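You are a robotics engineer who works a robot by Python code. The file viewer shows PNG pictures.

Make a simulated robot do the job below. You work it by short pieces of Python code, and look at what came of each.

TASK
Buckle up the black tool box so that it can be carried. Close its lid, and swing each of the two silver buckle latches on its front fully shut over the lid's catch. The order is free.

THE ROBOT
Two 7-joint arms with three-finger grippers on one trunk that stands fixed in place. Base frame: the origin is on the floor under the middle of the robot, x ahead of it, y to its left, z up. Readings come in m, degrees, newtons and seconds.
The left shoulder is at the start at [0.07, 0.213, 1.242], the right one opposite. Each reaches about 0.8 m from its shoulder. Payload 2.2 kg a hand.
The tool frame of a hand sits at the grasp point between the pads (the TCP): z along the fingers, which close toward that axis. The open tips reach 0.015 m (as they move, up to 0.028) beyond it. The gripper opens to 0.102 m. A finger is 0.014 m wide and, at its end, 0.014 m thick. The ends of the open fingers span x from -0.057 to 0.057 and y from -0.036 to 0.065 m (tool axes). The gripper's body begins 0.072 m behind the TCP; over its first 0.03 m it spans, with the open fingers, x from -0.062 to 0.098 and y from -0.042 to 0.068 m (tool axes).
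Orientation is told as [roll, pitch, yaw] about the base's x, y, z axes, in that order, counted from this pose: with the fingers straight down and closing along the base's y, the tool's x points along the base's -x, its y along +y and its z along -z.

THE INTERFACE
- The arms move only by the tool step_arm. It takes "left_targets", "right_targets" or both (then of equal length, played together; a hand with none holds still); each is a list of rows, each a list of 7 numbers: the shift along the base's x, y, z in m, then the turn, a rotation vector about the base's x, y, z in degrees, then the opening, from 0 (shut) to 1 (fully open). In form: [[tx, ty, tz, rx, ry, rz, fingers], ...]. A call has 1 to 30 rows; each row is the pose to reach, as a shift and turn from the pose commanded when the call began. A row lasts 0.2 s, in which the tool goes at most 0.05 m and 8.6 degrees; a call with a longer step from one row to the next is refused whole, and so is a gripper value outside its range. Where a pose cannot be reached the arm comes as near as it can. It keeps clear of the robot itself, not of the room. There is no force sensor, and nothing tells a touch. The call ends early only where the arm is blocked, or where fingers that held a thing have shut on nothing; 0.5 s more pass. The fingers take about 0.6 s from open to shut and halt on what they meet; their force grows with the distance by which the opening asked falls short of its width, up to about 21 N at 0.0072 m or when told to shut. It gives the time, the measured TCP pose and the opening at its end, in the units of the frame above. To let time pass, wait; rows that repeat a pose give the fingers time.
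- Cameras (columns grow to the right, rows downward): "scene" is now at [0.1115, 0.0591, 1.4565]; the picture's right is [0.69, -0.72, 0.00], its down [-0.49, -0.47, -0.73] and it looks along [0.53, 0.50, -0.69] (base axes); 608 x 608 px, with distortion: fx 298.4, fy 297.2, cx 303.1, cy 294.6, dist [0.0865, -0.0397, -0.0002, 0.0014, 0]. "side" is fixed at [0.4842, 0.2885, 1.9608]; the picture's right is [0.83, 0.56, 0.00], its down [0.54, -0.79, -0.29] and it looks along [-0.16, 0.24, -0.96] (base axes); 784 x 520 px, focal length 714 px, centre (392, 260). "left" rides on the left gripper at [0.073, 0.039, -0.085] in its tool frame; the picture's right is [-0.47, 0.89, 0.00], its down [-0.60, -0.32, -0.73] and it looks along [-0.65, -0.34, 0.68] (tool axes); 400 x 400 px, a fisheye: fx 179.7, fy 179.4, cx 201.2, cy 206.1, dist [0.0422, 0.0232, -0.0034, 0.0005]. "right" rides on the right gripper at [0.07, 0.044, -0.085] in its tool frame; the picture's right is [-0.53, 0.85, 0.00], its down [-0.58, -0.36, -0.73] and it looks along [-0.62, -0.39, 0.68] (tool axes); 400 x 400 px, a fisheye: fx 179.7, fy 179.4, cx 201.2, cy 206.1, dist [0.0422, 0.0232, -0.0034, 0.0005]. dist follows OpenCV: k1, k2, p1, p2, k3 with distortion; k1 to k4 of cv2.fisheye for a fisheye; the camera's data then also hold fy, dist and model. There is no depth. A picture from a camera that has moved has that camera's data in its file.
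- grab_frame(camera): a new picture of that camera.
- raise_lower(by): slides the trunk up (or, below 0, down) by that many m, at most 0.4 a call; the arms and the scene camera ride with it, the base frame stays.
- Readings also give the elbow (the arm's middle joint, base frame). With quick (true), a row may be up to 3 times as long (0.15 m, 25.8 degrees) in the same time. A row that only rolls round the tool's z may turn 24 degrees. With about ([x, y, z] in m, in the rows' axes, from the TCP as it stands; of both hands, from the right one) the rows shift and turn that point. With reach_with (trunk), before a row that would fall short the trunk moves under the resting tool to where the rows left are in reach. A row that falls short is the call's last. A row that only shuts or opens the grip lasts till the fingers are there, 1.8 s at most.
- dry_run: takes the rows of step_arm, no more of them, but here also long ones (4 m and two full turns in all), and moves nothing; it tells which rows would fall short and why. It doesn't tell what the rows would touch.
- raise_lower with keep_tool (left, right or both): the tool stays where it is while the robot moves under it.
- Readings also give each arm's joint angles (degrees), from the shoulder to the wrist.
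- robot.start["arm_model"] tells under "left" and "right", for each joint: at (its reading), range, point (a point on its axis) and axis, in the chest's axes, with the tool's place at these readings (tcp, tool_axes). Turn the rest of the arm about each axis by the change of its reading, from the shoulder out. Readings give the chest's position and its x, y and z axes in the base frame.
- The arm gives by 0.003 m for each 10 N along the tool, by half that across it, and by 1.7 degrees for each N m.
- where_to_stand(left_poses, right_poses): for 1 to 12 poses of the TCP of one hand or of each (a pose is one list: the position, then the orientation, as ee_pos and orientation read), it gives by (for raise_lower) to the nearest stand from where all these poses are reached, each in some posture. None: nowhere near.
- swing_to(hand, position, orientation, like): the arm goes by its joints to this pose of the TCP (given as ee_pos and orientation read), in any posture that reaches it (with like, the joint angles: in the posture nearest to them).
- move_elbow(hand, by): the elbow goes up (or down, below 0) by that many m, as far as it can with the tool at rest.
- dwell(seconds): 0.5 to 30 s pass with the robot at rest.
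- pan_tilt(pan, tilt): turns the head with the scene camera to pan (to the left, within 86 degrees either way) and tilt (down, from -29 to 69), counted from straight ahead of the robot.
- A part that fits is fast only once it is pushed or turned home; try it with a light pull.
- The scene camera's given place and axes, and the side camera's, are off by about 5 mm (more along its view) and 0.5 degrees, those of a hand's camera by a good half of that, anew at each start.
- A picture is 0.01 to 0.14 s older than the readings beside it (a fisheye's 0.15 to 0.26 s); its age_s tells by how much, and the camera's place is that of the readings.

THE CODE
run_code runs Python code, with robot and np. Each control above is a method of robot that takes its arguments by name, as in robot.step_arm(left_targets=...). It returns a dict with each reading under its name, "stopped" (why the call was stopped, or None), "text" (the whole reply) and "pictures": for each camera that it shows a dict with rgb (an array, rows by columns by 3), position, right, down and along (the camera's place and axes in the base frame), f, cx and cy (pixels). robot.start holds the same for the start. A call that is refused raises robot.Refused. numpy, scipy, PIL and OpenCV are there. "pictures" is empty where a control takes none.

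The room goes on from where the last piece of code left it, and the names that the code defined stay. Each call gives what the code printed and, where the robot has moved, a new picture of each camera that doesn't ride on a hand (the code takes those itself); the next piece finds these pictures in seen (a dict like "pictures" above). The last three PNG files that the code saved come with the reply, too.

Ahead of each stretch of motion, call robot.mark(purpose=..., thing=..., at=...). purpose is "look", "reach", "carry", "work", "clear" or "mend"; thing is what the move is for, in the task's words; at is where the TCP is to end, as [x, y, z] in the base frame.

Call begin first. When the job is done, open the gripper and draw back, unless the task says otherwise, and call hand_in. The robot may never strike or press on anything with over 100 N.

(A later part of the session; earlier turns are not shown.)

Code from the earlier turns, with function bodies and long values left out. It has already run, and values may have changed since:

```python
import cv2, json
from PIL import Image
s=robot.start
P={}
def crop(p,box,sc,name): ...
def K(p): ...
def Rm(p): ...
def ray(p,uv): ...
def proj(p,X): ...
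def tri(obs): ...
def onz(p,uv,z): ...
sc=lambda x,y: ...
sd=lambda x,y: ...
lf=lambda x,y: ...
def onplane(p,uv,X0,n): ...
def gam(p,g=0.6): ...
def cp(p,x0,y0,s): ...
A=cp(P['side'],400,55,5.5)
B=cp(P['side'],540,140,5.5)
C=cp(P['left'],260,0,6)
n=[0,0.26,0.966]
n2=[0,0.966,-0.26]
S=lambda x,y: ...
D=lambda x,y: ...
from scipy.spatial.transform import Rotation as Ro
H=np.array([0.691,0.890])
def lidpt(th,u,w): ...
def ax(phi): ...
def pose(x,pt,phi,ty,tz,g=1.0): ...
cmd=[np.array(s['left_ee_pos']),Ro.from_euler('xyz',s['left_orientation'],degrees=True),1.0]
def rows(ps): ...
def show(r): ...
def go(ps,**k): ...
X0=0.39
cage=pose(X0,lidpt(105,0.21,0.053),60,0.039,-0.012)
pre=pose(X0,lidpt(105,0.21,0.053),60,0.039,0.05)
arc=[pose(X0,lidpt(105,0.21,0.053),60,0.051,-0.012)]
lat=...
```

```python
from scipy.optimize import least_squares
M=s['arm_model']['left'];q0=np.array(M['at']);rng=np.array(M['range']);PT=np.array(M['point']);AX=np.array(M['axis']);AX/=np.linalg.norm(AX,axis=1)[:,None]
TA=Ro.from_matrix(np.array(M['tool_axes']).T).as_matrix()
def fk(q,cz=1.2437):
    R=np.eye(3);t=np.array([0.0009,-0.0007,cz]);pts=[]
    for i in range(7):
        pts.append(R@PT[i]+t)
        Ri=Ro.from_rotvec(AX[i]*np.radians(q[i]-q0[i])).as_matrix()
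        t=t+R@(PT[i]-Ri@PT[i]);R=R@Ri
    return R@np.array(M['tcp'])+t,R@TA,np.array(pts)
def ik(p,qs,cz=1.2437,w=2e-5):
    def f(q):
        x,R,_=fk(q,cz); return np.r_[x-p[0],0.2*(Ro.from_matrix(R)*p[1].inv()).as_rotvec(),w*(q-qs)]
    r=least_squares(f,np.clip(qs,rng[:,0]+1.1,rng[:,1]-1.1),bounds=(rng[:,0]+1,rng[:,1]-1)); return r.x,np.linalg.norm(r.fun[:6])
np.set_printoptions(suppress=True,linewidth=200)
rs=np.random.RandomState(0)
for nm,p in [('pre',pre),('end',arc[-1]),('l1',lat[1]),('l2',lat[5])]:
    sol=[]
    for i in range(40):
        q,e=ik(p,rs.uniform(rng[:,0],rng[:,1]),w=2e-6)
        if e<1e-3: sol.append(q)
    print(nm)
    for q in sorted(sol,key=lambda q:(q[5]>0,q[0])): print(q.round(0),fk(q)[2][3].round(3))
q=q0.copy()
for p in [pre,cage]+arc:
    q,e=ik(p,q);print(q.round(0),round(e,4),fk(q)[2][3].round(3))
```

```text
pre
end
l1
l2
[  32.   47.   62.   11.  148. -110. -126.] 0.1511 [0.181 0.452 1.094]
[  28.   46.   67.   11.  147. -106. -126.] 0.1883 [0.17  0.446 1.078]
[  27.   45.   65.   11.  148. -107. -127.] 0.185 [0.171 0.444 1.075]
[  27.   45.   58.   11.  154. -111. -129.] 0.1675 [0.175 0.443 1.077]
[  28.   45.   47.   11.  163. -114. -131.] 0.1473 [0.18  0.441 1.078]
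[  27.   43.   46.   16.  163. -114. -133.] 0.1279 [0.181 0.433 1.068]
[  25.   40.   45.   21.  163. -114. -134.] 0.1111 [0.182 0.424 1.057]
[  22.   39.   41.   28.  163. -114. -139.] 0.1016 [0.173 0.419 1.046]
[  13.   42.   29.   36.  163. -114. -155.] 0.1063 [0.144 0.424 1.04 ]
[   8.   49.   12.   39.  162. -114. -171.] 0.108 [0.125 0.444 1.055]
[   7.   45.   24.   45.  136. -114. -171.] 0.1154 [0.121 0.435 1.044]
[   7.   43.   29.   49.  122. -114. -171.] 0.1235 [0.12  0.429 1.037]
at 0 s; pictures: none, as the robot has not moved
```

```python
RREF=np.diag([-1.,1,-1])
def ik(p,qs,cz=1.2437,w=2e-5):
    Rt=p[1].as_matrix()@RREF
    def f(q):
        x,R,_=fk(q,cz); return np.r_[x-p[0],0.2*Ro.from_matrix(R@Rt.T).as_rotvec(),w*(q-qs)]
    r=least_squares(f,np.clip(qs,rng[:,0]+1.1,rng[:,1]-1.1),bounds=(rng[:,0]+1,rng[:,1]-1),max_nfev=60); return r.x,np.linalg.norm(r.fun[:6])
for nm,p in [('pre',pre),('end',arc[-1]),('l1',lat[1]),('l2',lat[5])]:
    sol=[]
    for i in range(30):
        q,e=ik(p,rs.uniform(rng[:,0],rng[:,1]),w=2e-6)
        if e<1e-3: sol.append(q)
    print(nm)
    for q in sorted(sol,key=lambda q:(q[5]>0,q[0])): print(q.round(0),fk(q)[2][3].round(3))
q=q0.copy()
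for p in [pre,cage]+arc+lat:
    q,e=ik(p,q);print(q.round(0),round(e,4),fk(q)[2][3].round(3))
```

```text
pre
[-34. 105.  22.  61.  79. -75. -17.] [0.143 0.501 1.304]
[  45.   60.    9.   61.   11. -103.  -44.] [0.194 0.477 1.161]
[ 57.  41.  36.  61. -29. -99. -66.] [0.264 0.425 1.146]
[ 92.  23.  83.  62. -91. -67. -84.] [0.336 0.358 1.257]
[ 119.   81. -116.   61.   65.  -83.  -20.] [0.14  0.507 1.267]
[ 122.   81. -120.   61.   66.  -83.  -20.] [0.14  0.506 1.27 ]
[140.  43. 146.  61. 147. -42. -33.] [0.225 0.429 1.389]
[-47. 144. -45.  62.  -8.  39. 134.] [0.255 0.407 1.386]
[-40. 138. -34.  62. -32.  42. 147.] [0.226 0.428 1.39 ]
[  48.   74.  -18.   62. -143.   97.  149.] [0.158 0.5   1.201]
[ 52.  47.  28.  62. 163. 102. 120.] [0.242 0.441 1.144]
[ 64.  35.  46.  62. 136.  94. 107.] [0.29  0.404 1.158]
[ 74.  29.  60.  62. 117.  84. 100.] [0.318 0.379 1.189]
[ 80.  26.  68.  62. 108.  79.  97.] [0.328 0.37  1.209]
[ 80.  26.  68.  62. 107.  79.  97.] [0.328 0.369 1.21 ]
[ 80.  26.  68.  62. 107.  78.  97.] [0.328 0.369 1.211]
[ 105.   82.  -99.   62. -119.   85.  159.] [0.141 0.507 1.258]
[110.  24. 105.  62.  56.  50. 102.] [0.321 0.363 1.327]
[110.  24. 105.  62.  56.  50. 102.] [0.32  0.363 1.327]
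[ 123.   81. -121.   62. -114.   83.  160.] [0.14  0.506 1.27 ]
end
[  2.  18.  -4.  97. -63. -97.  -6.] [0.111 0.302 0.957]
[  3.   5.   8.  97. -74. -84. -11.] [0.114 0.243 0.945]
[  4.  -3.  16.  97. -81. -76. -13.] [0.122 0.205 0.945]
[   8.   37.  -26.   97.  -41. -114.    7.] [0.131 0.384 1.002]
[   8.   37.  -26.   97.  -41. -114.    7.] [0.131 0.384 1.002]
[  15.  -22.   40.   97. -100.  -53.  -13.] [0.165 0.117 0.972]
[  81.   46. -137.   97.   41. -114.   71.] [0.287 0.417 1.189]
[  81.   46. -137.   97.   41. -114.   71.] [0.287 0.417 1.189]
[  81.   46. -137.   97.   41. -114.   71.] [0.287 0.417 1.189]
[  81.   46. -137.   97.   41. -114.   71.] [0.287 0.417 1.189]
[  81.   46. -137.   97.   41. -114.   71.] [0.287 0.417 1.189]
[ 83. -22. 140.  97. 114. -41.  87.] [0.353 0.117 1.188]
[ 86. -19. 146.  97. 108. -45.  89.] [0.36  0.132 1.199]
[ 86. -18. 146.  97. 108. -46.  89.] [0.36  0.133 1.2  ]
[  5.  -4.  17.  97.  98.  75. 167.] [0.123 0.202 0.945]
[  81.   46. -137.   97. -139.  114. -109.] [0.287 0.418 1.189]
[ 83. -22. 140.  97. -66.  41. -93.] [0.353 0.117 1.188]
[ 86. -18. 146.  97. -72.  46. -91.] [0.36  0.133 1.2  ]
[  86.   42. -146.   97. -132.  110. -104.] [0.304 0.402 1.204]
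[  86.   42. -146.   97. -132.  110. -104.] [0.304 0.402 1.204]
l1
[ -7.  -7.  -1.  93. -82. -90.   5.] [0.061 0.176 0.943]
[ -7.  -4.  -4.  93. -79. -92.   5.] [0.061 0.189 0.942]
[ -7.  -3.  -5.  93. -79. -93.   5.] [0.061 0.193 0.942]
[ -7.  -3.  -5.  93. -78. -94.   5.] [0.062 0.195 0.941]
[ -7.   1.  -9.  93. -74. -98.   7.] [0.064 0.214 0.941]
[  -6.    4.  -13.   93.  -71. -101.    8.] [0.067 0.228 0.941]
[  -2.   15.  -25.   93.  -59. -112.   13.] [0.084 0.278 0.948]
[  68.   27. -137.   93.   56. -114.   92.] [0.32  0.332 1.119]
[  68.   27. -137.   93.   56. -114.   92.] [0.32  0.332 1.119]
[  68.   27. -137.   93.   56. -114.   92.] [0.32  0.332 1.119]
[  -1.   17.  -27.   93.  124.  114. -166.] [0.089 0.287 0.95 ]
[  -1.   17.  -27.   93.  124.  114. -166.] [0.089 0.287 0.95 ]
[  68.   27. -137.   93. -124.  114.  -88.] [0.32  0.332 1.119]
[  68.   27. -137.   93. -124.  114.  -88.] [0.32  0.332 1.119]
[  72.   21. -146.   93. -116.  108.  -84.] [0.337 0.308 1.135]
l2
[-28. 114.   2.  61.  93. -66. -16.] 0.0 [0.154 0.489 1.337]
[-49. 113.  10.  49. 101. -57. -22.] 0.0 [0.182 0.488 1.304]
[-45. 113.   7.  54.  98. -57. -18.] 0.0 [0.176 0.489 1.308]
[-35. 113.   1.  63.  93. -59. -12.] 0.0 [0.161 0.491 1.324]
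[-26. 114.  -5.  73.  90. -61.  -5.] 0.0 [0.149 0.489 1.341]
[-20. 116.  -9.  81.  89. -63.   1.] 0.0 [0.141 0.485 1.356]
[-17. 118. -11.  89.  88. -64.   8.] 0.0 [0.138 0.481 1.368]
[-17. 122. -11.  99.  82. -66.  21.] 0.0 [0.144 0.47  1.385]
[-30. 127.  -4. 111.  69. -71.  45.] 0.0 [0.188 0.454 1.385]
[-52. 137.   4. 113.  62. -80.  68.] 0.0 [0.263 0.416 1.359]
[-65. 146.   6. 112.  62. -84.  81.] 0.0247 [0.311 0.379 1.324]
[-65. 146.   5. 114.  60. -83.  83.] 0.0681 [0.311 0.379 1.324]
[-65. 146.  18. 122.  66. -82.  85.] 0.1117 [0.314 0.374 1.327]
[-65. 146.  11. 127.  63. -74.  93.] 0.1385 [0.312 0.377 1.325]
[-65. 146.   6. 124.  60. -72.  92.] 0.1278 [0.311 0.379 1.324]
[-65. 146.   5. 124.  61. -80.  92.] 0.0834 [0.311 0.379 1.324]
[-65. 146.  19. 115.  64. -78.  78.] 0.1274 [0.314 0.373 1.327]
[-65. 146.  19. 103.  61. -64.  68.] 0.1818 [0.314 0.374 1.327]
[-65. 146.  15. 101.  60. -61.  68.] 0.173 [0.313 0.375 1.326]
[-65. 146.  16.  97.  61. -67.  64.] 0.1334 [0.313 0.375 1.326]
at 0 s; pictures: none, as the robot has not moved
```

```python
pre=pose(X0,lidpt(105,0.21,0.053),60,0.039,0.085)
def tip(p3,phi,yaw,g=0.0,off=(0,0,0.026)):
    R=Ro.from_euler('xyz',[90-phi,0,yaw],degrees=True); return (np.array(p3)-R.as_matrix()@RREF@np.array(off),R,g)
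for like in ([45,60,9,61,11,-103,-44],[25,75,5,65,35,-100,-30]):
    ql,e=ik(pre,np.array(like,float)); print(ql.round(0),e)
    for a in np.linspace(0,1,11):
        x,R,pts=fk(q0+(ql-q0)*a); print(round(a,1),x.round(3),R[:,2].round(2),pts[3].round(3))
ql,e=ik(pre,np.array([45,60,9,61,11,-103,-44.]))
lat=[tip((X0,0.40,0.88),15,0),tip((0.336,0.40,0.83),15,-10),tip((0.336,0.44,0.83),15,-10),tip((0.336,0.475,0.885),15,-10),tip((0.45,0.40,0.87),15,-15),tip((0.562,0.40,0.83),20,-15),tip((0.562,0.44,0.83),20,-15),tip((0.562,0.475,0.885),20,-15)]
q=ql.copy()
for p in [pre,cage]+arc+lat:
    q,e=ik(p,q);print(q.round(0),round(e,4),fk(q)[2][3].round(3),fk(q)[2][5].round(3))
print(robot.where_to_stand(left_poses=[[*map(float,p[0]),*map(float,p[1].as_euler('xyz',degrees=True))] for p in [pre,cage,arc[-1]]+lat])['text'])
```

```text
[  48.   61.    7.   66.   11. -109.  -44.] 9.577020060795767e-07
0.0 [0.364 0.422 1.309] [ 0.  0. -1.] [0.1   0.448 1.432]
0.1 [0.364 0.48  1.308] [ 0.11  0.07 -0.99] [0.086 0.469 1.405]
0.2 [0.362 0.536 1.302] [ 0.19  0.14 -0.97] [0.078 0.486 1.374]
0.3 [0.357 0.586 1.29 ] [ 0.23  0.21 -0.95] [0.075 0.499 1.343]
0.4 [0.352 0.631 1.271] [ 0.25  0.27 -0.93] [0.078 0.508 1.31 ]
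0.5 [0.348 0.667 1.248] [ 0.24  0.33 -0.91] [0.086 0.513 1.279]
0.6 [0.348 0.695 1.222] [ 0.22  0.37 -0.9 ] [0.1   0.514 1.249]
0.7 [0.351 0.714 1.194] [ 0.17  0.41 -0.9 ] [0.119 0.511 1.222]
0.8 [0.36  0.725 1.169] [ 0.12  0.44 -0.89] [0.142 0.504 1.199]
0.9 [0.373 0.726 1.148] [ 0.06  0.47 -0.88] [0.169 0.492 1.18 ]
1.0 [0.39  0.72  1.133] [ 0.    0.5  -0.87] [0.198 0.477 1.167]
[  48.   69.   -6.   66.   27. -106.  -35.] 1.2618631500333871e-05
0.0 [0.364 0.422 1.309] [ 0.  0. -1.] [0.1   0.448 1.432]
0.1 [0.363 0.477 1.306] [ 0.09  0.06 -0.99] [0.086 0.467 1.408]
0.2 [0.359 0.53  1.297] [ 0.15  0.12 -0.98] [0.077 0.482 1.381]
0.3 [0.354 0.577 1.282] [ 0.19  0.17 -0.97] [0.073 0.495 1.353]
0.4 [0.349 0.619 1.262] [ 0.2   0.23 -0.95] [0.073 0.505 1.325]
0.5 [0.346 0.654 1.239] [ 0.19  0.28 -0.94] [0.079 0.511 1.296]
0.6 [0.346 0.682 1.213] [ 0.17  0.33 -0.93] [0.09  0.514 1.269]
0.7 [0.35  0.702 1.188] [ 0.13  0.37 -0.92] [0.105 0.514 1.244]
0.8 [0.359 0.714 1.164] [ 0.09  0.41 -0.91] [0.124 0.51  1.222]
0.9 [0.372 0.72  1.146] [ 0.05  0.45 -0.89] [0.147 0.503 1.204]
1.0 [0.39  0.72  1.133] [ 0.    0.5  -0.87] [0.172 0.493 1.19 ]
[  48.   61.    7.   66.   11. -109.  -44.] 0.0 [0.198 0.477 1.167] [0.39  0.614 1.318]
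[ 45.  59.   8.  49.  10. -90. -45.] 0.0 [0.198 0.474 1.157] [0.39  0.662 1.234]
[ 40.  59.  10.  54.  11. -92. -44.] 0.0 [0.191 0.473 1.145] [0.39  0.652 1.228]
[ 35.  58.  13.  63.  12. -99. -41.] 0.0 [0.183 0.472 1.134] [0.39  0.628 1.24 ]
[  31.   57.   16.   73.   12. -105.  -38.] 0.0 [0.178 0.469 1.122] [0.39  0.599 1.25 ]
[  29.   55.   17.   81.   12. -111.  -36.] 0.0 [0.175 0.464 1.111] [0.39  0.568 1.257]
[  23.   61.   12.   89.   24. -114.  -24.] 0.0 [0.153 0.478 1.123] [0.39  0.537 1.26 ]
[  17.   68.    4.   99.   33. -114.   -9.] 0.0 [0.131 0.493 1.146] [0.39  0.486 1.253]
[  17.   72.  -14.  111.   29. -114.   10.] 0.0 [0.127 0.498 1.158] [0.39  0.41  1.197]
[  61.   75.  -81.  113.   29. -114.   36.] 0.0001 [0.167 0.496 1.196] [0.39  0.344 1.12 ]
[  86.   58. -129.  106.   37. -114.   61.] 0.0 [0.248 0.456 1.213] [0.39  0.3   1.029]
[  81.   46. -137.   97.   41. -114.   71.] 0.0 [0.287 0.417 1.189] [0.39  0.283 0.966]
[  78.   27. -137.   93.   59. -114.   84.] 0.0 [0.338 0.331 1.164] [0.39  0.169 0.942]
[  69.   26. -143.   99.   50. -114.   95.] 0.0 [0.322 0.33  1.122] [0.296 0.172 0.892]
[  70.   31. -146.  100.   46. -110.   93.] 0.0 [0.313 0.356 1.132] [0.296 0.212 0.892]
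[  79.   44. -146.  112.   39. -114.   87.] 0.0007 [0.292 0.409 1.176] [0.296 0.247 0.947]
[  77.   27. -139.   91.   44. -109.   74.] 0.0 [0.337 0.331 1.159] [0.39  0.177 0.932]
[  70.   15. -134.   52.   46.  -88.   54.] 0.0 [0.342 0.272 1.123] [0.504 0.183 0.912]
[  70.   19. -136.   53.   45.  -84.   54.] 0.0 [0.338 0.294 1.126] [0.504 0.223 0.912]
[  80.   28. -137.   67.   43.  -86.   53.] 0.0 [0.338 0.339 1.177] [0.504 0.258 0.967]
by: 0.0
at 0 s; pictures: scene, side
```

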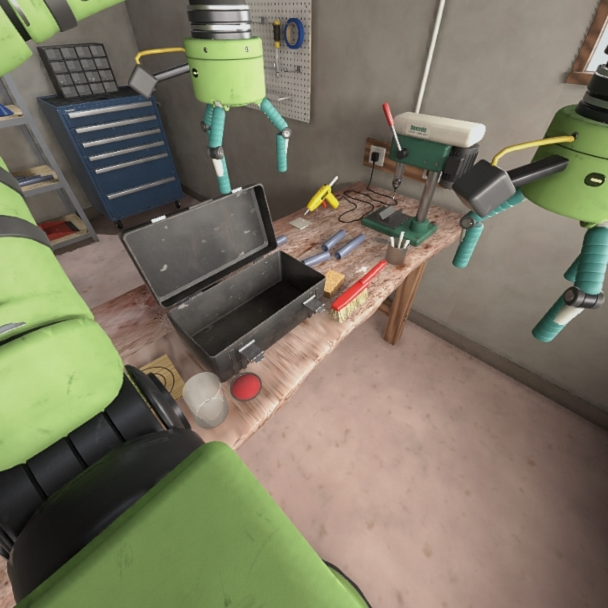

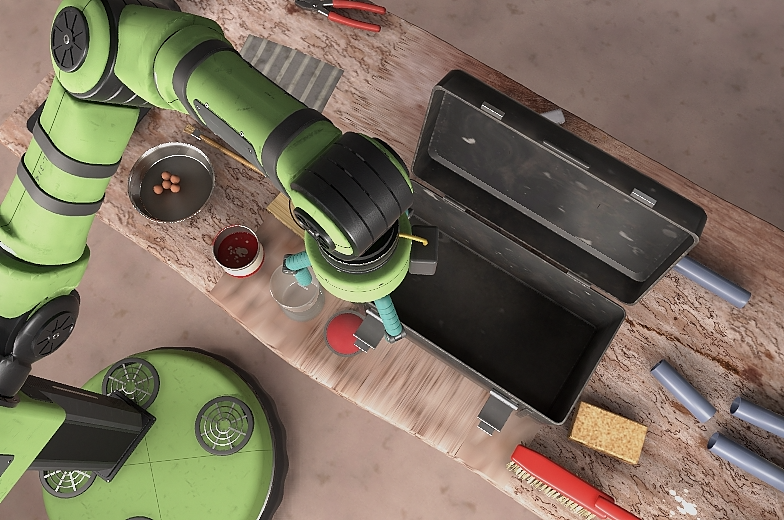

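```python
mid=rng.mean(1);half=(rng[:,1]-rng[:,0])/2
def ik2(p,qs,cz=1.2437):
    Rt=p[1].as_matrix()@RREF
    def f(q):
        x,R,pts=fk(q,cz); m=np.maximum(0,25-(half-np.abs(q-mid)))
        return np.r_[x-p[0],0.2*Ro.from_matrix(R@Rt.T).as_rotvec(),1e-5*(q-qs),4e-5*m,0.03*max(0,0.26-pts[3][1])]
    r=least_squares(f,np.clip(qs,rng[:,0]+1.1,rng[:,1]-1.1),bounds=(rng[:,0]+1,rng[:,1]-1),max_nfev=200); return r.x,np.linalg.norm(r.fun[:6])
def plan(X0,ph0=57):
    pre=pose(X0,lidpt(105,0.21,0.053),ph0,0.039,0.085);cage=pose(X0,lidpt(105,0.21,0.053),ph0,0.039,-0.012)
    arc=[pose(X0,lidpt(105,0.21,0.053),ph0,0.051,-0.012)]
    for th,tz in [(90,-0.009),(74,-0.003)]: arc.append(pose(X0,lidpt(th,0.21,0.053),ph0,0.051,tz))
    for th,phi in [(60,46),(45,33),(30,22),(15,13),(5,10)]: arc.append(pose(X0,lidpt(th,0.21,0),phi,-0.022,-0.008))
    return [pre,cage]+arc
for X0 in (0.39,0.45):
  for cz in (1.2437,1.28):
    print(X0,cz);q=np.array([57,41,36,61,-29,-99,-66.])
    for p in plan(X0,60)+lat:
        q,e=ik2(p,q,cz);print(q.round(0),round(e,4),fk(q,cz)[2][3].round(3),fk(q,cz)[2][5].round(3))
```

```text
0.39 1.2437
[ 69.  31.  48.  66. -52. -96. -78.] 0.0 [0.309 0.387 1.175] [0.39  0.614 1.318]
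[ 64.  37.  54.  49. -48. -81. -71.] 0.0 [0.281 0.414 1.162] [0.39  0.662 1.234]
[ 62.  35.  55.  54. -48. -83. -72.] 0.0 [0.286 0.404 1.149] [0.39  0.652 1.228]
[ 61.  24.  56.  73. -52. -91. -78.] 0.0 [0.311 0.358 1.13 ] [0.39  0.598 1.252]
[ 64.  11.  59.  89. -62. -92. -85.] 0.0 [0.34  0.294 1.13 ] [0.39  0.535 1.263]
[ 48.   5.  47. 104. -57. -91. -77.] 0.0 [0.306 0.259 1.058] [0.39  0.459 1.235]
[ 25.   6.  30. 113. -53. -93. -57.] 0.0 [0.22  0.258 0.984] [0.39  0.382 1.169]
[ 11.   7.  17. 112. -59. -91. -38.] 0.0 [0.155 0.259 0.956] [0.39  0.327 1.092]
[  4.   8.   8. 104. -68. -89. -20.] 0.0 [0.119 0.26  0.948] [0.39  0.293 1.012]
[  2.   9.   5.  97. -71. -88. -10.] 0.0 [0.112 0.26  0.947] [0.39  0.283 0.966]
[   5.    9.  -18.   93.  -66. -109.    0.] 0.0 [0.123 0.251 0.948] [0.39  0.169 0.942]
[-12.  10. -17.  99. -68. -97.   7.] 0.0 [0.035 0.258 0.946] [0.296 0.172 0.892]
[-14.  11. -11. 100. -67. -91.   6.] 0.0 [0.027 0.267 0.949] [0.296 0.212 0.892]
[-16.  14.  -4. 112. -62. -90.  -4.] 0.0 [0.019 0.286 0.954] [0.296 0.247 0.947]
[  5.  10. -18.  91. -64. -94.  -1.] 0.0 [0.123 0.258 0.949] [0.39  0.177 0.932]
[ 32.  11. -34.  52. -43. -89.  14.] 0.0 [0.249 0.257 1.003] [0.504 0.183 0.912]
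[ 32.  15. -33.  53. -41. -85.  14.] 0.0 [0.246 0.278 1.005] [0.504 0.223 0.912]
[ 30.  23. -30.  67. -37. -89.   4.] 0.0 [0.234 0.317 1.01 ] [0.504 0.258 0.967]
0.39 1.28
[ 62.  31.  49.  68. -46. -95. -75.] 0.0 [0.299 0.387 1.182] [0.39  0.614 1.318]
[ 58.  38.  54.  48. -43. -79. -68.] 0.0 [0.271 0.415 1.177] [0.39  0.662 1.234]
[ 56.  35.  55.  53. -43. -80. -69.] 0.0 [0.274 0.405 1.164] [0.39  0.652 1.228]
[ 54.  25.  55.  73. -45. -90. -74.] 0.0 [0.293 0.361 1.137] [0.39  0.598 1.252]
[ 57.  11.  58.  89. -56. -92. -81.] 0.0 [0.323 0.296 1.133] [0.39  0.535 1.263]
[ 42.   5.  47. 103. -52. -89. -72.] 0.0 [0.284 0.259 1.07 ] [0.39  0.459 1.235]
[ 20.   6.  29. 111. -50. -90. -51.] 0.0 [0.197 0.259 1.008] [0.39  0.382 1.169]
[  8.   7.  16. 108. -58. -88. -31.] 0.0 [0.139 0.26  0.988] [0.39  0.327 1.092]
[  3.   8.   7.  98. -68. -87. -13.] 0.0 [0.113 0.26  0.984] [0.39  0.293 1.012]
[  2.   9.   4.  89. -71. -87.  -3.] 0.0 [0.112 0.26  0.984] [0.39  0.283 0.966]
[   5.    9.  -20.   85.  -63. -107.    8.] 0.0 [0.126 0.252 0.985] [0.39  0.169 0.942]
[-10.  10. -19.  90. -67. -96.  15.] 0.0 [0.045 0.258 0.982] [0.296 0.172 0.892]
[-12.  13. -14.  91. -65. -91.  14.] 0.0 [0.039 0.273 0.985] [0.296 0.212 0.892]
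[-15.  17.  -8. 104. -61. -90.   4.] 0.0 [0.024 0.295 0.992] [0.296 0.247 0.947]
[  6.  11. -21.  83. -63. -92.   6.] 0.0 [0.128 0.259 0.986] [0.39  0.177 0.932]
[ 39.  11. -52.  37. -29. -86.  27.] 0.0 [0.273 0.247 1.057] [0.504 0.183 0.912]
[ 39.  15. -51.  37. -28. -82.  26.] 0.0 [0.27  0.269 1.059] [0.504 0.223 0.912]
[ 36.  26. -48.  58. -24. -89.  17.] 0.0 [0.251 0.328 1.065] [0.504 0.258 0.967]
0.45 1.2437
[ 74.  37.  33.  46. -42. -94. -62.] 0.0 [0.3   0.407 1.204] [0.45  0.614 1.318]
[ 81.  47.  32.  12. -44. -70. -50.] 0.0036 [0.266 0.444 1.238] [0.446 0.658 1.233]
[ 74.  44.  35.  22. -41. -75. -53.] 0.0 [0.276 0.433 1.21 ] [0.45  0.652 1.228]
[ 63.  31.  41.  55. -43. -91. -62.] 0.0 [0.302 0.384 1.148] [0.45  0.598 1.252]
[ 64.  15.  51.  74. -58. -93. -71.] 0.0 [0.335 0.314 1.136] [0.45  0.535 1.263]
[ 53.   6.  45.  90. -60. -87. -68.] 0.0 [0.323 0.262 1.083] [0.45  0.459 1.235]
[ 33.   6.  27.  99. -57. -90. -51.] 0.0 [0.256 0.259 1.009] [0.45  0.382 1.169]
[ 21.   8.  14.  98. -62. -89. -34.] 0.0 [0.204 0.26  0.976] [0.45  0.327 1.092]
[ 15.   8.   6.  90. -69. -88. -17.] 0.0 [0.176 0.26  0.964] [0.45  0.293 1.012]
[ 14.   9.   3.  82. -72. -87.  -7.] 0.0 [0.171 0.26  0.962] [0.45  0.283 0.966]
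[   5.    9.  -18.   93.  -66. -109.    0.] 0.0 [0.123 0.251 0.948] [0.39  0.169 0.942]
[-12.  10. -17.  99. -68. -97.   7.] 0.0 [0.035 0.258 0.946] [0.296 0.172 0.892]
[-14.  11. -11. 100. -67. -91.   6.] 0.0 [0.027 0.267 0.949] [0.296 0.212 0.892]
[-16.  14.  -4. 112. -62. -90.  -4.] 0.0 [0.019 0.286 0.954] [0.296 0.247 0.947]
[  5.  10. -18.  91. -64. -94.  -1.] 0.0 [0.123 0.258 0.949] [0.39  0.177 0.932]
[ 32.  11. -34.  52. -43. -89.  14.] 0.0 [0.249 0.257 1.003] [0.504 0.183 0.912]
[ 32.  15. -33.  53. -41. -85.  14.] 0.0 [0.246 0.278 1.005] [0.504 0.223 0.912]
[ 30.  23. -30.  67. -37. -89.   4.] 0.0 [0.234 0.317 1.01 ] [0.504 0.258 0.967]
0.45 1.28
[ 67.  37.  33.  48. -37. -92. -60.] 0.0 [0.294 0.407 1.213] [0.45  0.614 1.318]
[ 76.  47.  32.  12. -40. -67. -48.] 0.0049 [0.265 0.444 1.255] [0.445 0.657 1.233]
[ 72.  45.  34.  17. -39. -70. -49.] 0.0001 [0.271 0.437 1.24 ] [0.45  0.652 1.228]
[ 57.  32.  40.  55. -37. -89. -58.] 0.0 [0.29  0.386 1.163] [0.45  0.598 1.252]
[ 57.  17.  48.  74. -51. -93. -67.] 0.0 [0.319 0.319 1.142] [0.45  0.535 1.263]
[ 47.   7.  42.  89. -55. -88. -63.] 0.0 [0.302 0.27  1.092] [0.45  0.459 1.235]
[ 29.   6.  26.  96. -55. -87. -46.] 0.0 [0.239 0.259 1.032] [0.45  0.382 1.169]
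[ 19.   8.  14.  94. -61. -87. -27.] 0.0 [0.192 0.26  1.006] [0.45  0.327 1.092]
[ 14.   8.   5.  84. -69. -86. -10.] 0.0 [0.172 0.26  0.998] [0.45  0.293 1.012]
[ 14.   9.   2.  74. -72. -86.   0.] 0.0 [0.173 0.26  0.999] [0.45  0.283 0.966]
[   5.    9.  -20.   85.  -63. -107.    8.] 0.0 [0.126 0.252 0.985] [0.39  0.169 0.942]
[-10.  10. -19.  90. -67. -96.  15.] 0.0 [0.045 0.258 0.982] [0.296 0.172 0.892]
[-12.  13. -14.  91. -65. -91.  14.] 0.0 [0.039 0.273 0.985] [0.296 0.212 0.892]
[-15.  17.  -8. 104. -61. -90.   4.] 0.0 [0.024 0.295 0.992] [0.296 0.247 0.947]
[  6.  11. -21.  83. -63. -92.   6.] 0.0 [0.128 0.259 0.986] [0.39  0.177 0.932]
[ 39.  11. -52.  37. -29. -86.  27.] 0.0 [0.273 0.247 1.057] [0.504 0.183 0.912]
[ 39.  15. -51.  37. -28. -82.  26.] 0.0 [0.27  0.269 1.059] [0.504 0.223 0.912]
[ 36.  26. -48.  58. -24. -89.  17.] 0.0 [0.251 0.328 1.065] [0.504 0.258 0.967]
at 0 s; pictures: none, as the robot has not moved
```

```python
X0=0.39
pre=plan(X0,60)[0]
ql,e=ik(pre,np.array([63,35,41,66,-41,-100,-72.]));print(ql,e)
ok=True
for a in np.linspace(0,1,11):
    x,R,pts=fk(q0+(ql-q0)*a); tips=[x+R@np.array(t) for t in [(0,0.058,0.015),(0.05,-0.029,0.015),(-0.05,-0.029,0.015)]]
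    print(round(a,1),x.round(3),R[:,2].round(2),pts[3].round(3),np.array(tips)[:,1:].round(3).tolist())
    for t in tips:
        if t[1]>0.725 and t[2]<1.125: ok=False
print(ok)
if ok:
    robot.mark(purpose='reach',thing="tool box's lid",at=[0.39,0.769,1.049])
    r=robot.swing_to(hand='left',position=pre[0].tolist(),orientation=[30,0,0],like=ql.tolist());show(r)
    cmd[:]=list(pre)
    L1=robot.grab_frame(camera='left')['pictures']['left']
    crop(gam(L1,0.8),(0,0,400,400),2.5,'c.png')
```

```text
[  64.05321455   35.81008146   40.5073822    66.07988665  -41.09428808 -100.89580253  -72.98266638] 2.5188194369196817e-07
0.0 [0.364 0.422 1.309] [ 0.  0. -1.] [0.1   0.448 1.432] [[0.479, 1.294], [0.392, 1.294], [0.393, 1.294]]
0.1 [0.372 0.492 1.323] [ 0.21  0.11 -0.97] [0.082 0.475 1.395] [[0.551, 1.315], [0.467, 1.295], [0.462, 1.315]]
0.2 [0.372 0.561 1.333] [ 0.36  0.22 -0.9 ] [0.074 0.495 1.354] [[0.621, 1.333], [0.54, 1.295], [0.532, 1.33]]
0.3 [0.364 0.627 1.334] [ 0.46  0.34 -0.82] [0.075 0.508 1.311] [[0.686, 1.341], [0.609, 1.289], [0.6, 1.334]]
0.4 [0.352 0.684 1.322] [ 0.48  0.44 -0.76] [0.087 0.514 1.269] [[0.743, 1.334], [0.668, 1.273], [0.662, 1.324]]
0.5 [0.341 0.731 1.296] [ 0.46  0.52 -0.72] [0.109 0.513 1.23 ] [[0.788, 1.312], [0.715, 1.246], [0.712, 1.298]]
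0.6 [0.334 0.762 1.261] [ 0.39  0.57 -0.72] [0.138 0.504 1.198] [[0.818, 1.278], [0.746, 1.211], [0.747, 1.26]]
0.7 [0.336 0.776 1.219] [ 0.31  0.58 -0.75] [0.174 0.489 1.174] [[0.832, 1.238], [0.758, 1.172], [0.764, 1.214]]
0.8 [0.346 0.772 1.18 ] [ 0.21  0.57 -0.8 ] [0.213 0.467 1.159] [[0.828, 1.198], [0.753, 1.138], [0.761, 1.168]]
0.9 [0.365 0.753 1.149] [ 0.11  0.53 -0.84] [0.253 0.438 1.155] [[0.809, 1.167], [0.733, 1.113], [0.739, 1.13]]
1.0 [0.39  0.72  1.133] [ 0.    0.5  -0.87] [0.291 0.404 1.161] [[0.778, 1.149], [0.703, 1.106], [0.703, 1.106]]
False
at 0 s; pictures: none, as the robot has not moved
```

```python
pre=pose(X0,lidpt(105,0.21,0.053),60,0.039,0.125)
ql,e=ik(pre,np.array([66,35,41,70,-43,-104,-74.]));print(ql,e)
ok=e<1e-3
for a in np.linspace(0,1,21):
    x,R,pts=fk(q0+(ql-q0)*a); tips=[x+R@np.array(t) for t in [(0,0.058,0.015),(0.05,-0.029,0.015),(-0.05,-0.029,0.015)]]
    if a>0.6: print(round(a,2),x.round(3),np.array(tips)[:,1:].round(3).tolist())
    for t in tips:
        if t[1]>0.72 and t[2]<1.135: ok=False
print(ok)
if ok:
    robot.mark(purpose='reach',thing="tool box's lid",at=[0.39,0.769,1.049])
    r=robot.swing_to(hand='left',position=pre[0].tolist(),orientation=[30,0,0],like=ql.tolist());show(r)
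    cmd[:]=list(pre)
    L1=robot.grab_frame(camera='left')['pictures']['left']
    crop(gam(L1,0.8),(0,0,400,400),2.5,'c.png')
```

```text
[  67.7847126    34.31032244   37.73516883   69.83498168  -44.2563413  -105.88347844  -75.27320013] 5.540035712220275e-07
0.6 [0.334 0.751 1.264] [[0.807, 1.283], [0.736, 1.216], [0.736, 1.261]]
0.65 [0.335 0.759 1.247] [[0.815, 1.265], [0.743, 1.199], [0.745, 1.242]]
0.7 [0.338 0.762 1.229] [[0.818, 1.248], [0.745, 1.183], [0.749, 1.222]]
0.75 [0.343 0.761 1.212] [[0.817, 1.231], [0.743, 1.168], [0.749, 1.202]]
0.8 [0.349 0.756 1.197] [[0.812, 1.216], [0.737, 1.156], [0.744, 1.184]]
0.85 [0.358 0.747 1.185] [[0.803, 1.203], [0.728, 1.146], [0.734, 1.168]]
0.9 [0.368 0.734 1.175] [[0.791, 1.193], [0.715, 1.14], [0.72, 1.155]]
0.95 [0.379 0.719 1.169] [[0.776, 1.186], [0.7, 1.138], [0.703, 1.146]]
1.0 [0.39  0.7   1.168] [[0.758, 1.184], [0.683, 1.14], [0.683, 1.14]]
True
{'stopped': None, 't': 4.8, 'left_ee_pos': [0.3895, 0.7, 1.1684], 'left_orientation': [30.1, -0.1, 0.2], 'left_grip_width': 0.1, 'left_joint angles': [76.1, 26.9, 48.9, 69.6, -60.6, -97.2, -81.7], 'left_elbow': [0.328, 0.3687, 1.1993], 'chest position': [0.0009, -0.0007, 1.244]}
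at 5 s; pictures: scene, side, c.png
```

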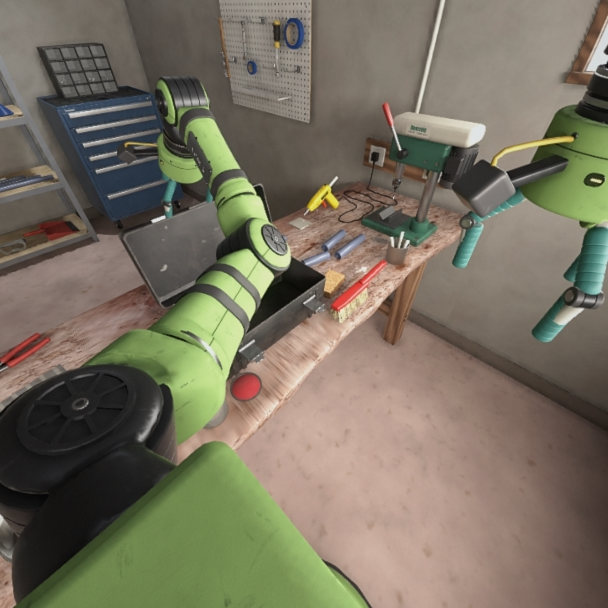

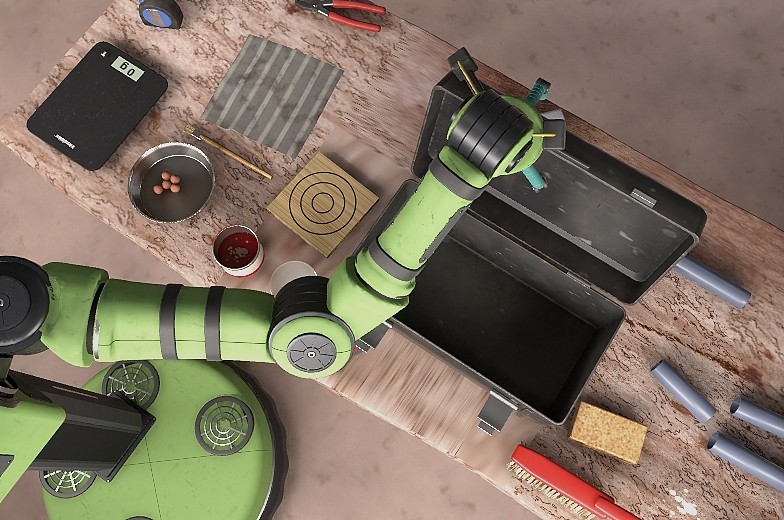

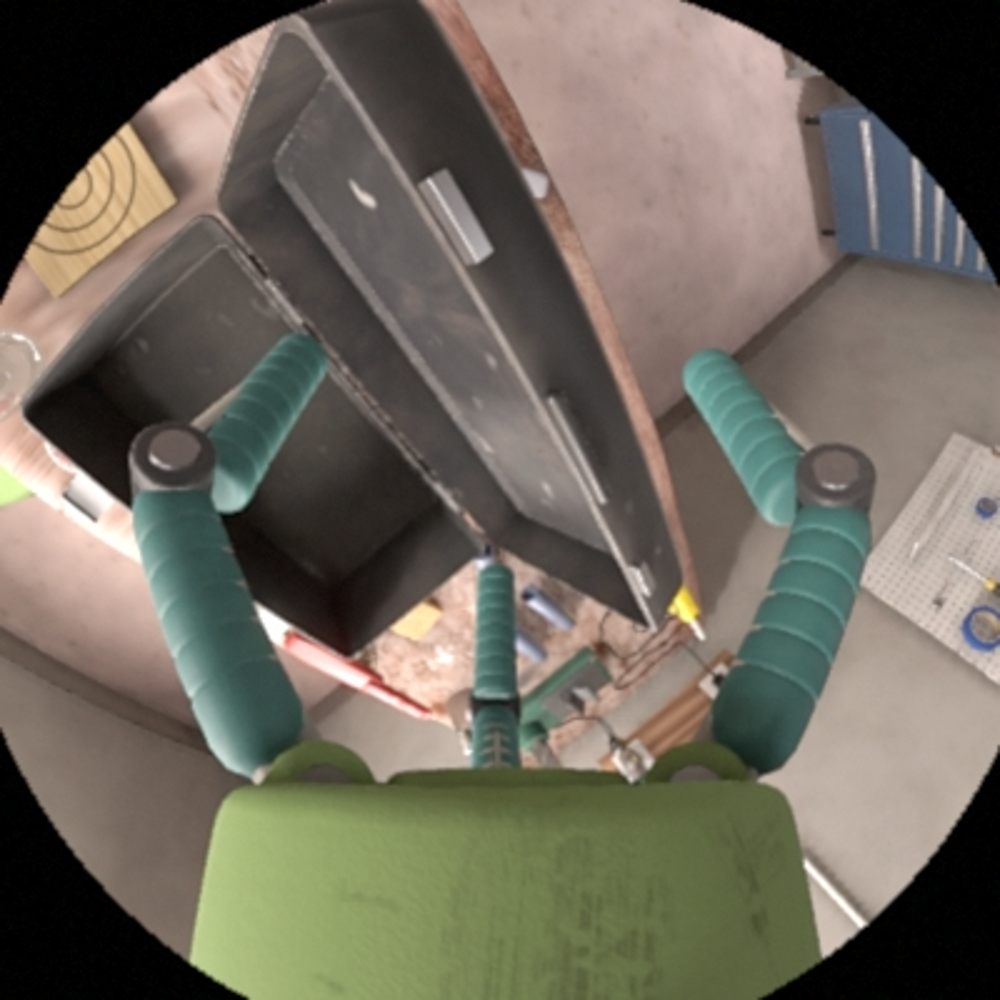

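```python
l1=cp(L1,0,0,2.5)
print('catch near',tri([l1(456,217),sd(423,158),sc(234,237)]))
print('catch far',tri([l1(643,580),lf(944,358)]),tri([l1(643,580),sd(816,383)]))
print('lip near',tri([l1(553,396),A(790,478),sc(357,193)]))
print('lip far',tri([l1(603,501),C(729,660)]),tri([l1(603,501),A(1040,617)]))
print('spot1',tri([l1(363,194),A(382,470),sc(256,432)]))
print('front far rim',tri([l1(346,657),lf(641,396)]))
print('front near rim',tri([l1(25,412),lf(507,82)]))
print('back far rim',tri([l1(483,549),lf(783,345)]))
print('lid far',tri([l1(653,630),lf(925,424)]))
for nm,o in [('rim',l1(360,108)),('rim',l1(500,345)),('top',l1(560,250)),('top',l1(620,385)),('top',l1(480,100))]: print(nm,onplane(*o,[0.45,0.747,1.095],n).round(4),ray(*o)[1].round(2))
def overlay(p,lines,box,scl,name,g=0.8):
    im=np.array(Image.fromarray(gam(p,g)).crop(box).resize((int((box[2]-box[0])*scl),int((box[3]-box[1])*scl)),Image.BICUBIC))
    for a,b in lines:
        u=(proj(p,np.linspace(a,b,25))-box[:2]+.5)*scl-.5
        for v in u: cv2.circle(im,(int(round(v[0])),int(round(v[1]))),1,(255,0,0),-1)
    Image.fromarray(im).save(name)
def xl(yz,a=0.26,b=0.64): return ([a,*yz],[b,*yz])
overlay(L1,[xl(lidpt(105,0.212,0)),xl(lidpt(105,0.21,0.053)),xl(H),xl((0.482,0.89))],(0,0,400,400),2.5,'c.png')
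def plan2():
    ps=[pose(X0,lidpt(105,0.21,0.053),60,0.051,-0.012)]
    for th,tz in [(98,-0.011),(90,-0.009),(82,-0.006),(74,-0.003)]: ps.append(pose(X0,lidpt(th,0.21,0.053),60,0.051,tz))
    for th,phi in [(60,52),(45,39),(30,26),(15,14),(5,10)]: ps.append(pose(X0,lidpt(th,0.21,0),phi,-0.022,-0.008))
    return ps
cage=plan(X0,60)[1]
print(robot.dry_run(left_targets=rows([cage]+plan2()+lat))['text'])
```

```text
catch near (array([0.3365, 0.7508, 1.0981]), [0.0009, 0.0025, 0.0034])
catch far (array([0.5509, 0.7435, 1.1141]), [0.0006, 0.0006]) (array([0.5607, 0.7473, 1.1097]), [0.0017, 0.0017])
lip near (array([0.417 , 0.7487, 1.0996]), [0.0021, 0.003, 0.0027])
lip far (array([0.4736, 0.7424, 1.1143]), [0.0005, 0.0005]) (array([0.482 , 0.7462, 1.1079]), [0.0012, 0.0012])
spot1 (array([0.3086, 0.7597, 0.964 ]), [0.0018, 0.0016, 0.003])
front far rim (array([0.6329, 0.4807, 0.9029]), [0.0, 0.0])
front near rim (array([0.2505, 0.4865, 0.9083]), [0.0033, 0.0033])
back far rim (array([0.6267, 0.6753, 0.915 ]), [0.001, 0.001])
lid far (array([0.6279, 0.7381, 1.1079]), [0.0014, 0.0014])
rim [0.2869 0.7443 1.0957] [-0.18  0.31 -0.93]
rim [0.387  0.7414 1.0965] [ 0.38  0.28 -0.88]
top [0.3724 0.7914 1.083 ] [ 0.26  0.48 -0.84]
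top [0.4501 0.7921 1.0829] [ 0.55  0.42 -0.73]
top [0.3023 0.7903 1.0834] [-0.08  0.49 -0.87]
every row is in reach
at 5 s; pictures: scene, side, c.png
```

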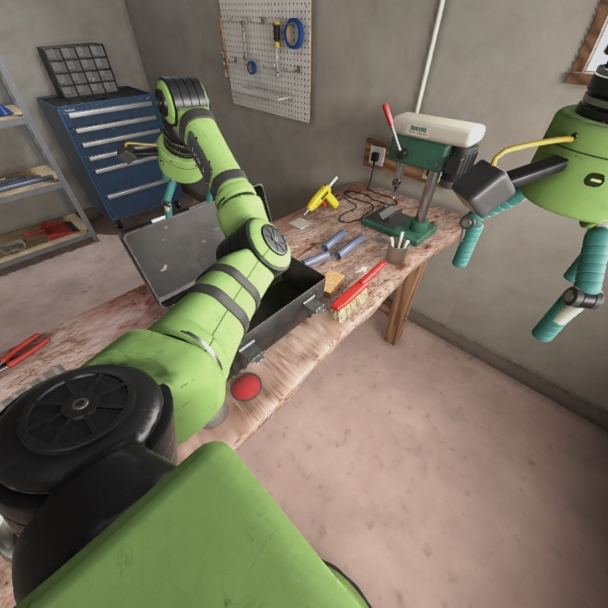

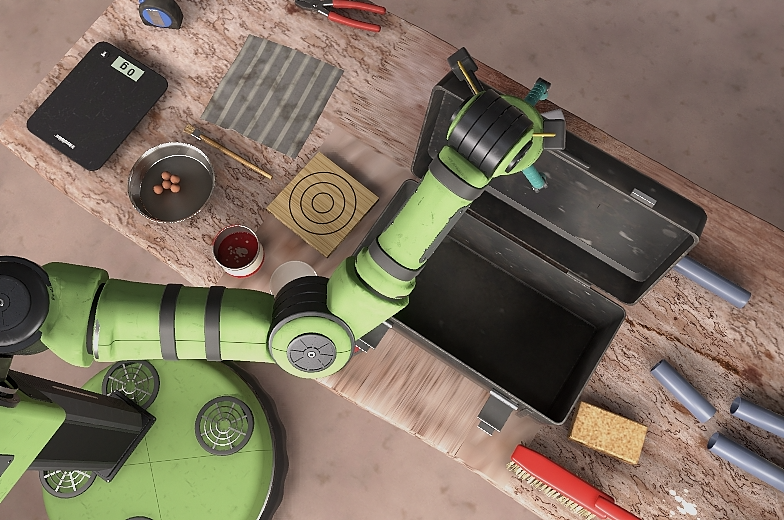

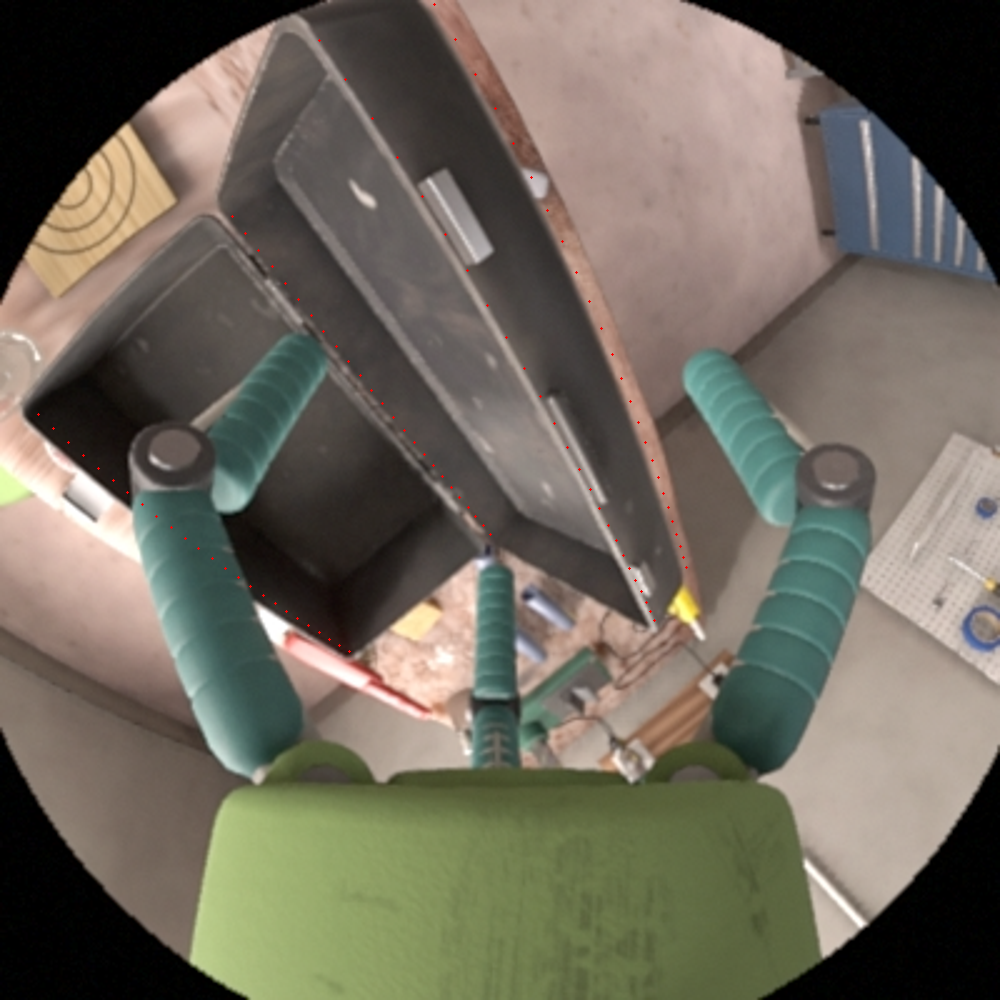

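```python
crop(L1,(50,120,150,220),10,'a.png')
crop(L1,(260,125,360,225),10,'b.png')
crop(P['left'],(150,215,250,315),10,'c.png')
def toolcam(p,r):
    R=Ro.from_euler('xyz',r['left_orientation'],degrees=True).as_matrix()@RREF
    return R.T@(p['position']-r['left_ee_pos']),Rm(p)@R
print(toolcam(L1,r));print(toolcam(P['left'],s))
R1=r
```

```text
(array([ 0.07097432,  0.0374899 , -0.08232365]), array([[-0.465451  ,  0.88501861,  0.00041383],
       [-0.60349338, -0.31708831, -0.73174545],
       [-0.64744157, -0.34077172,  0.68165002]]))
(array([ 0.0731872 ,  0.03962805, -0.08242786]), array([[-0.46494704,  0.88538987, -0.00018852],
       [-0.60581933, -0.31815562, -0.72924376],
       [-0.64561622, -0.33892941,  0.68422785]]))
at 5 s; pictures: a.png, b.png, c.png
```

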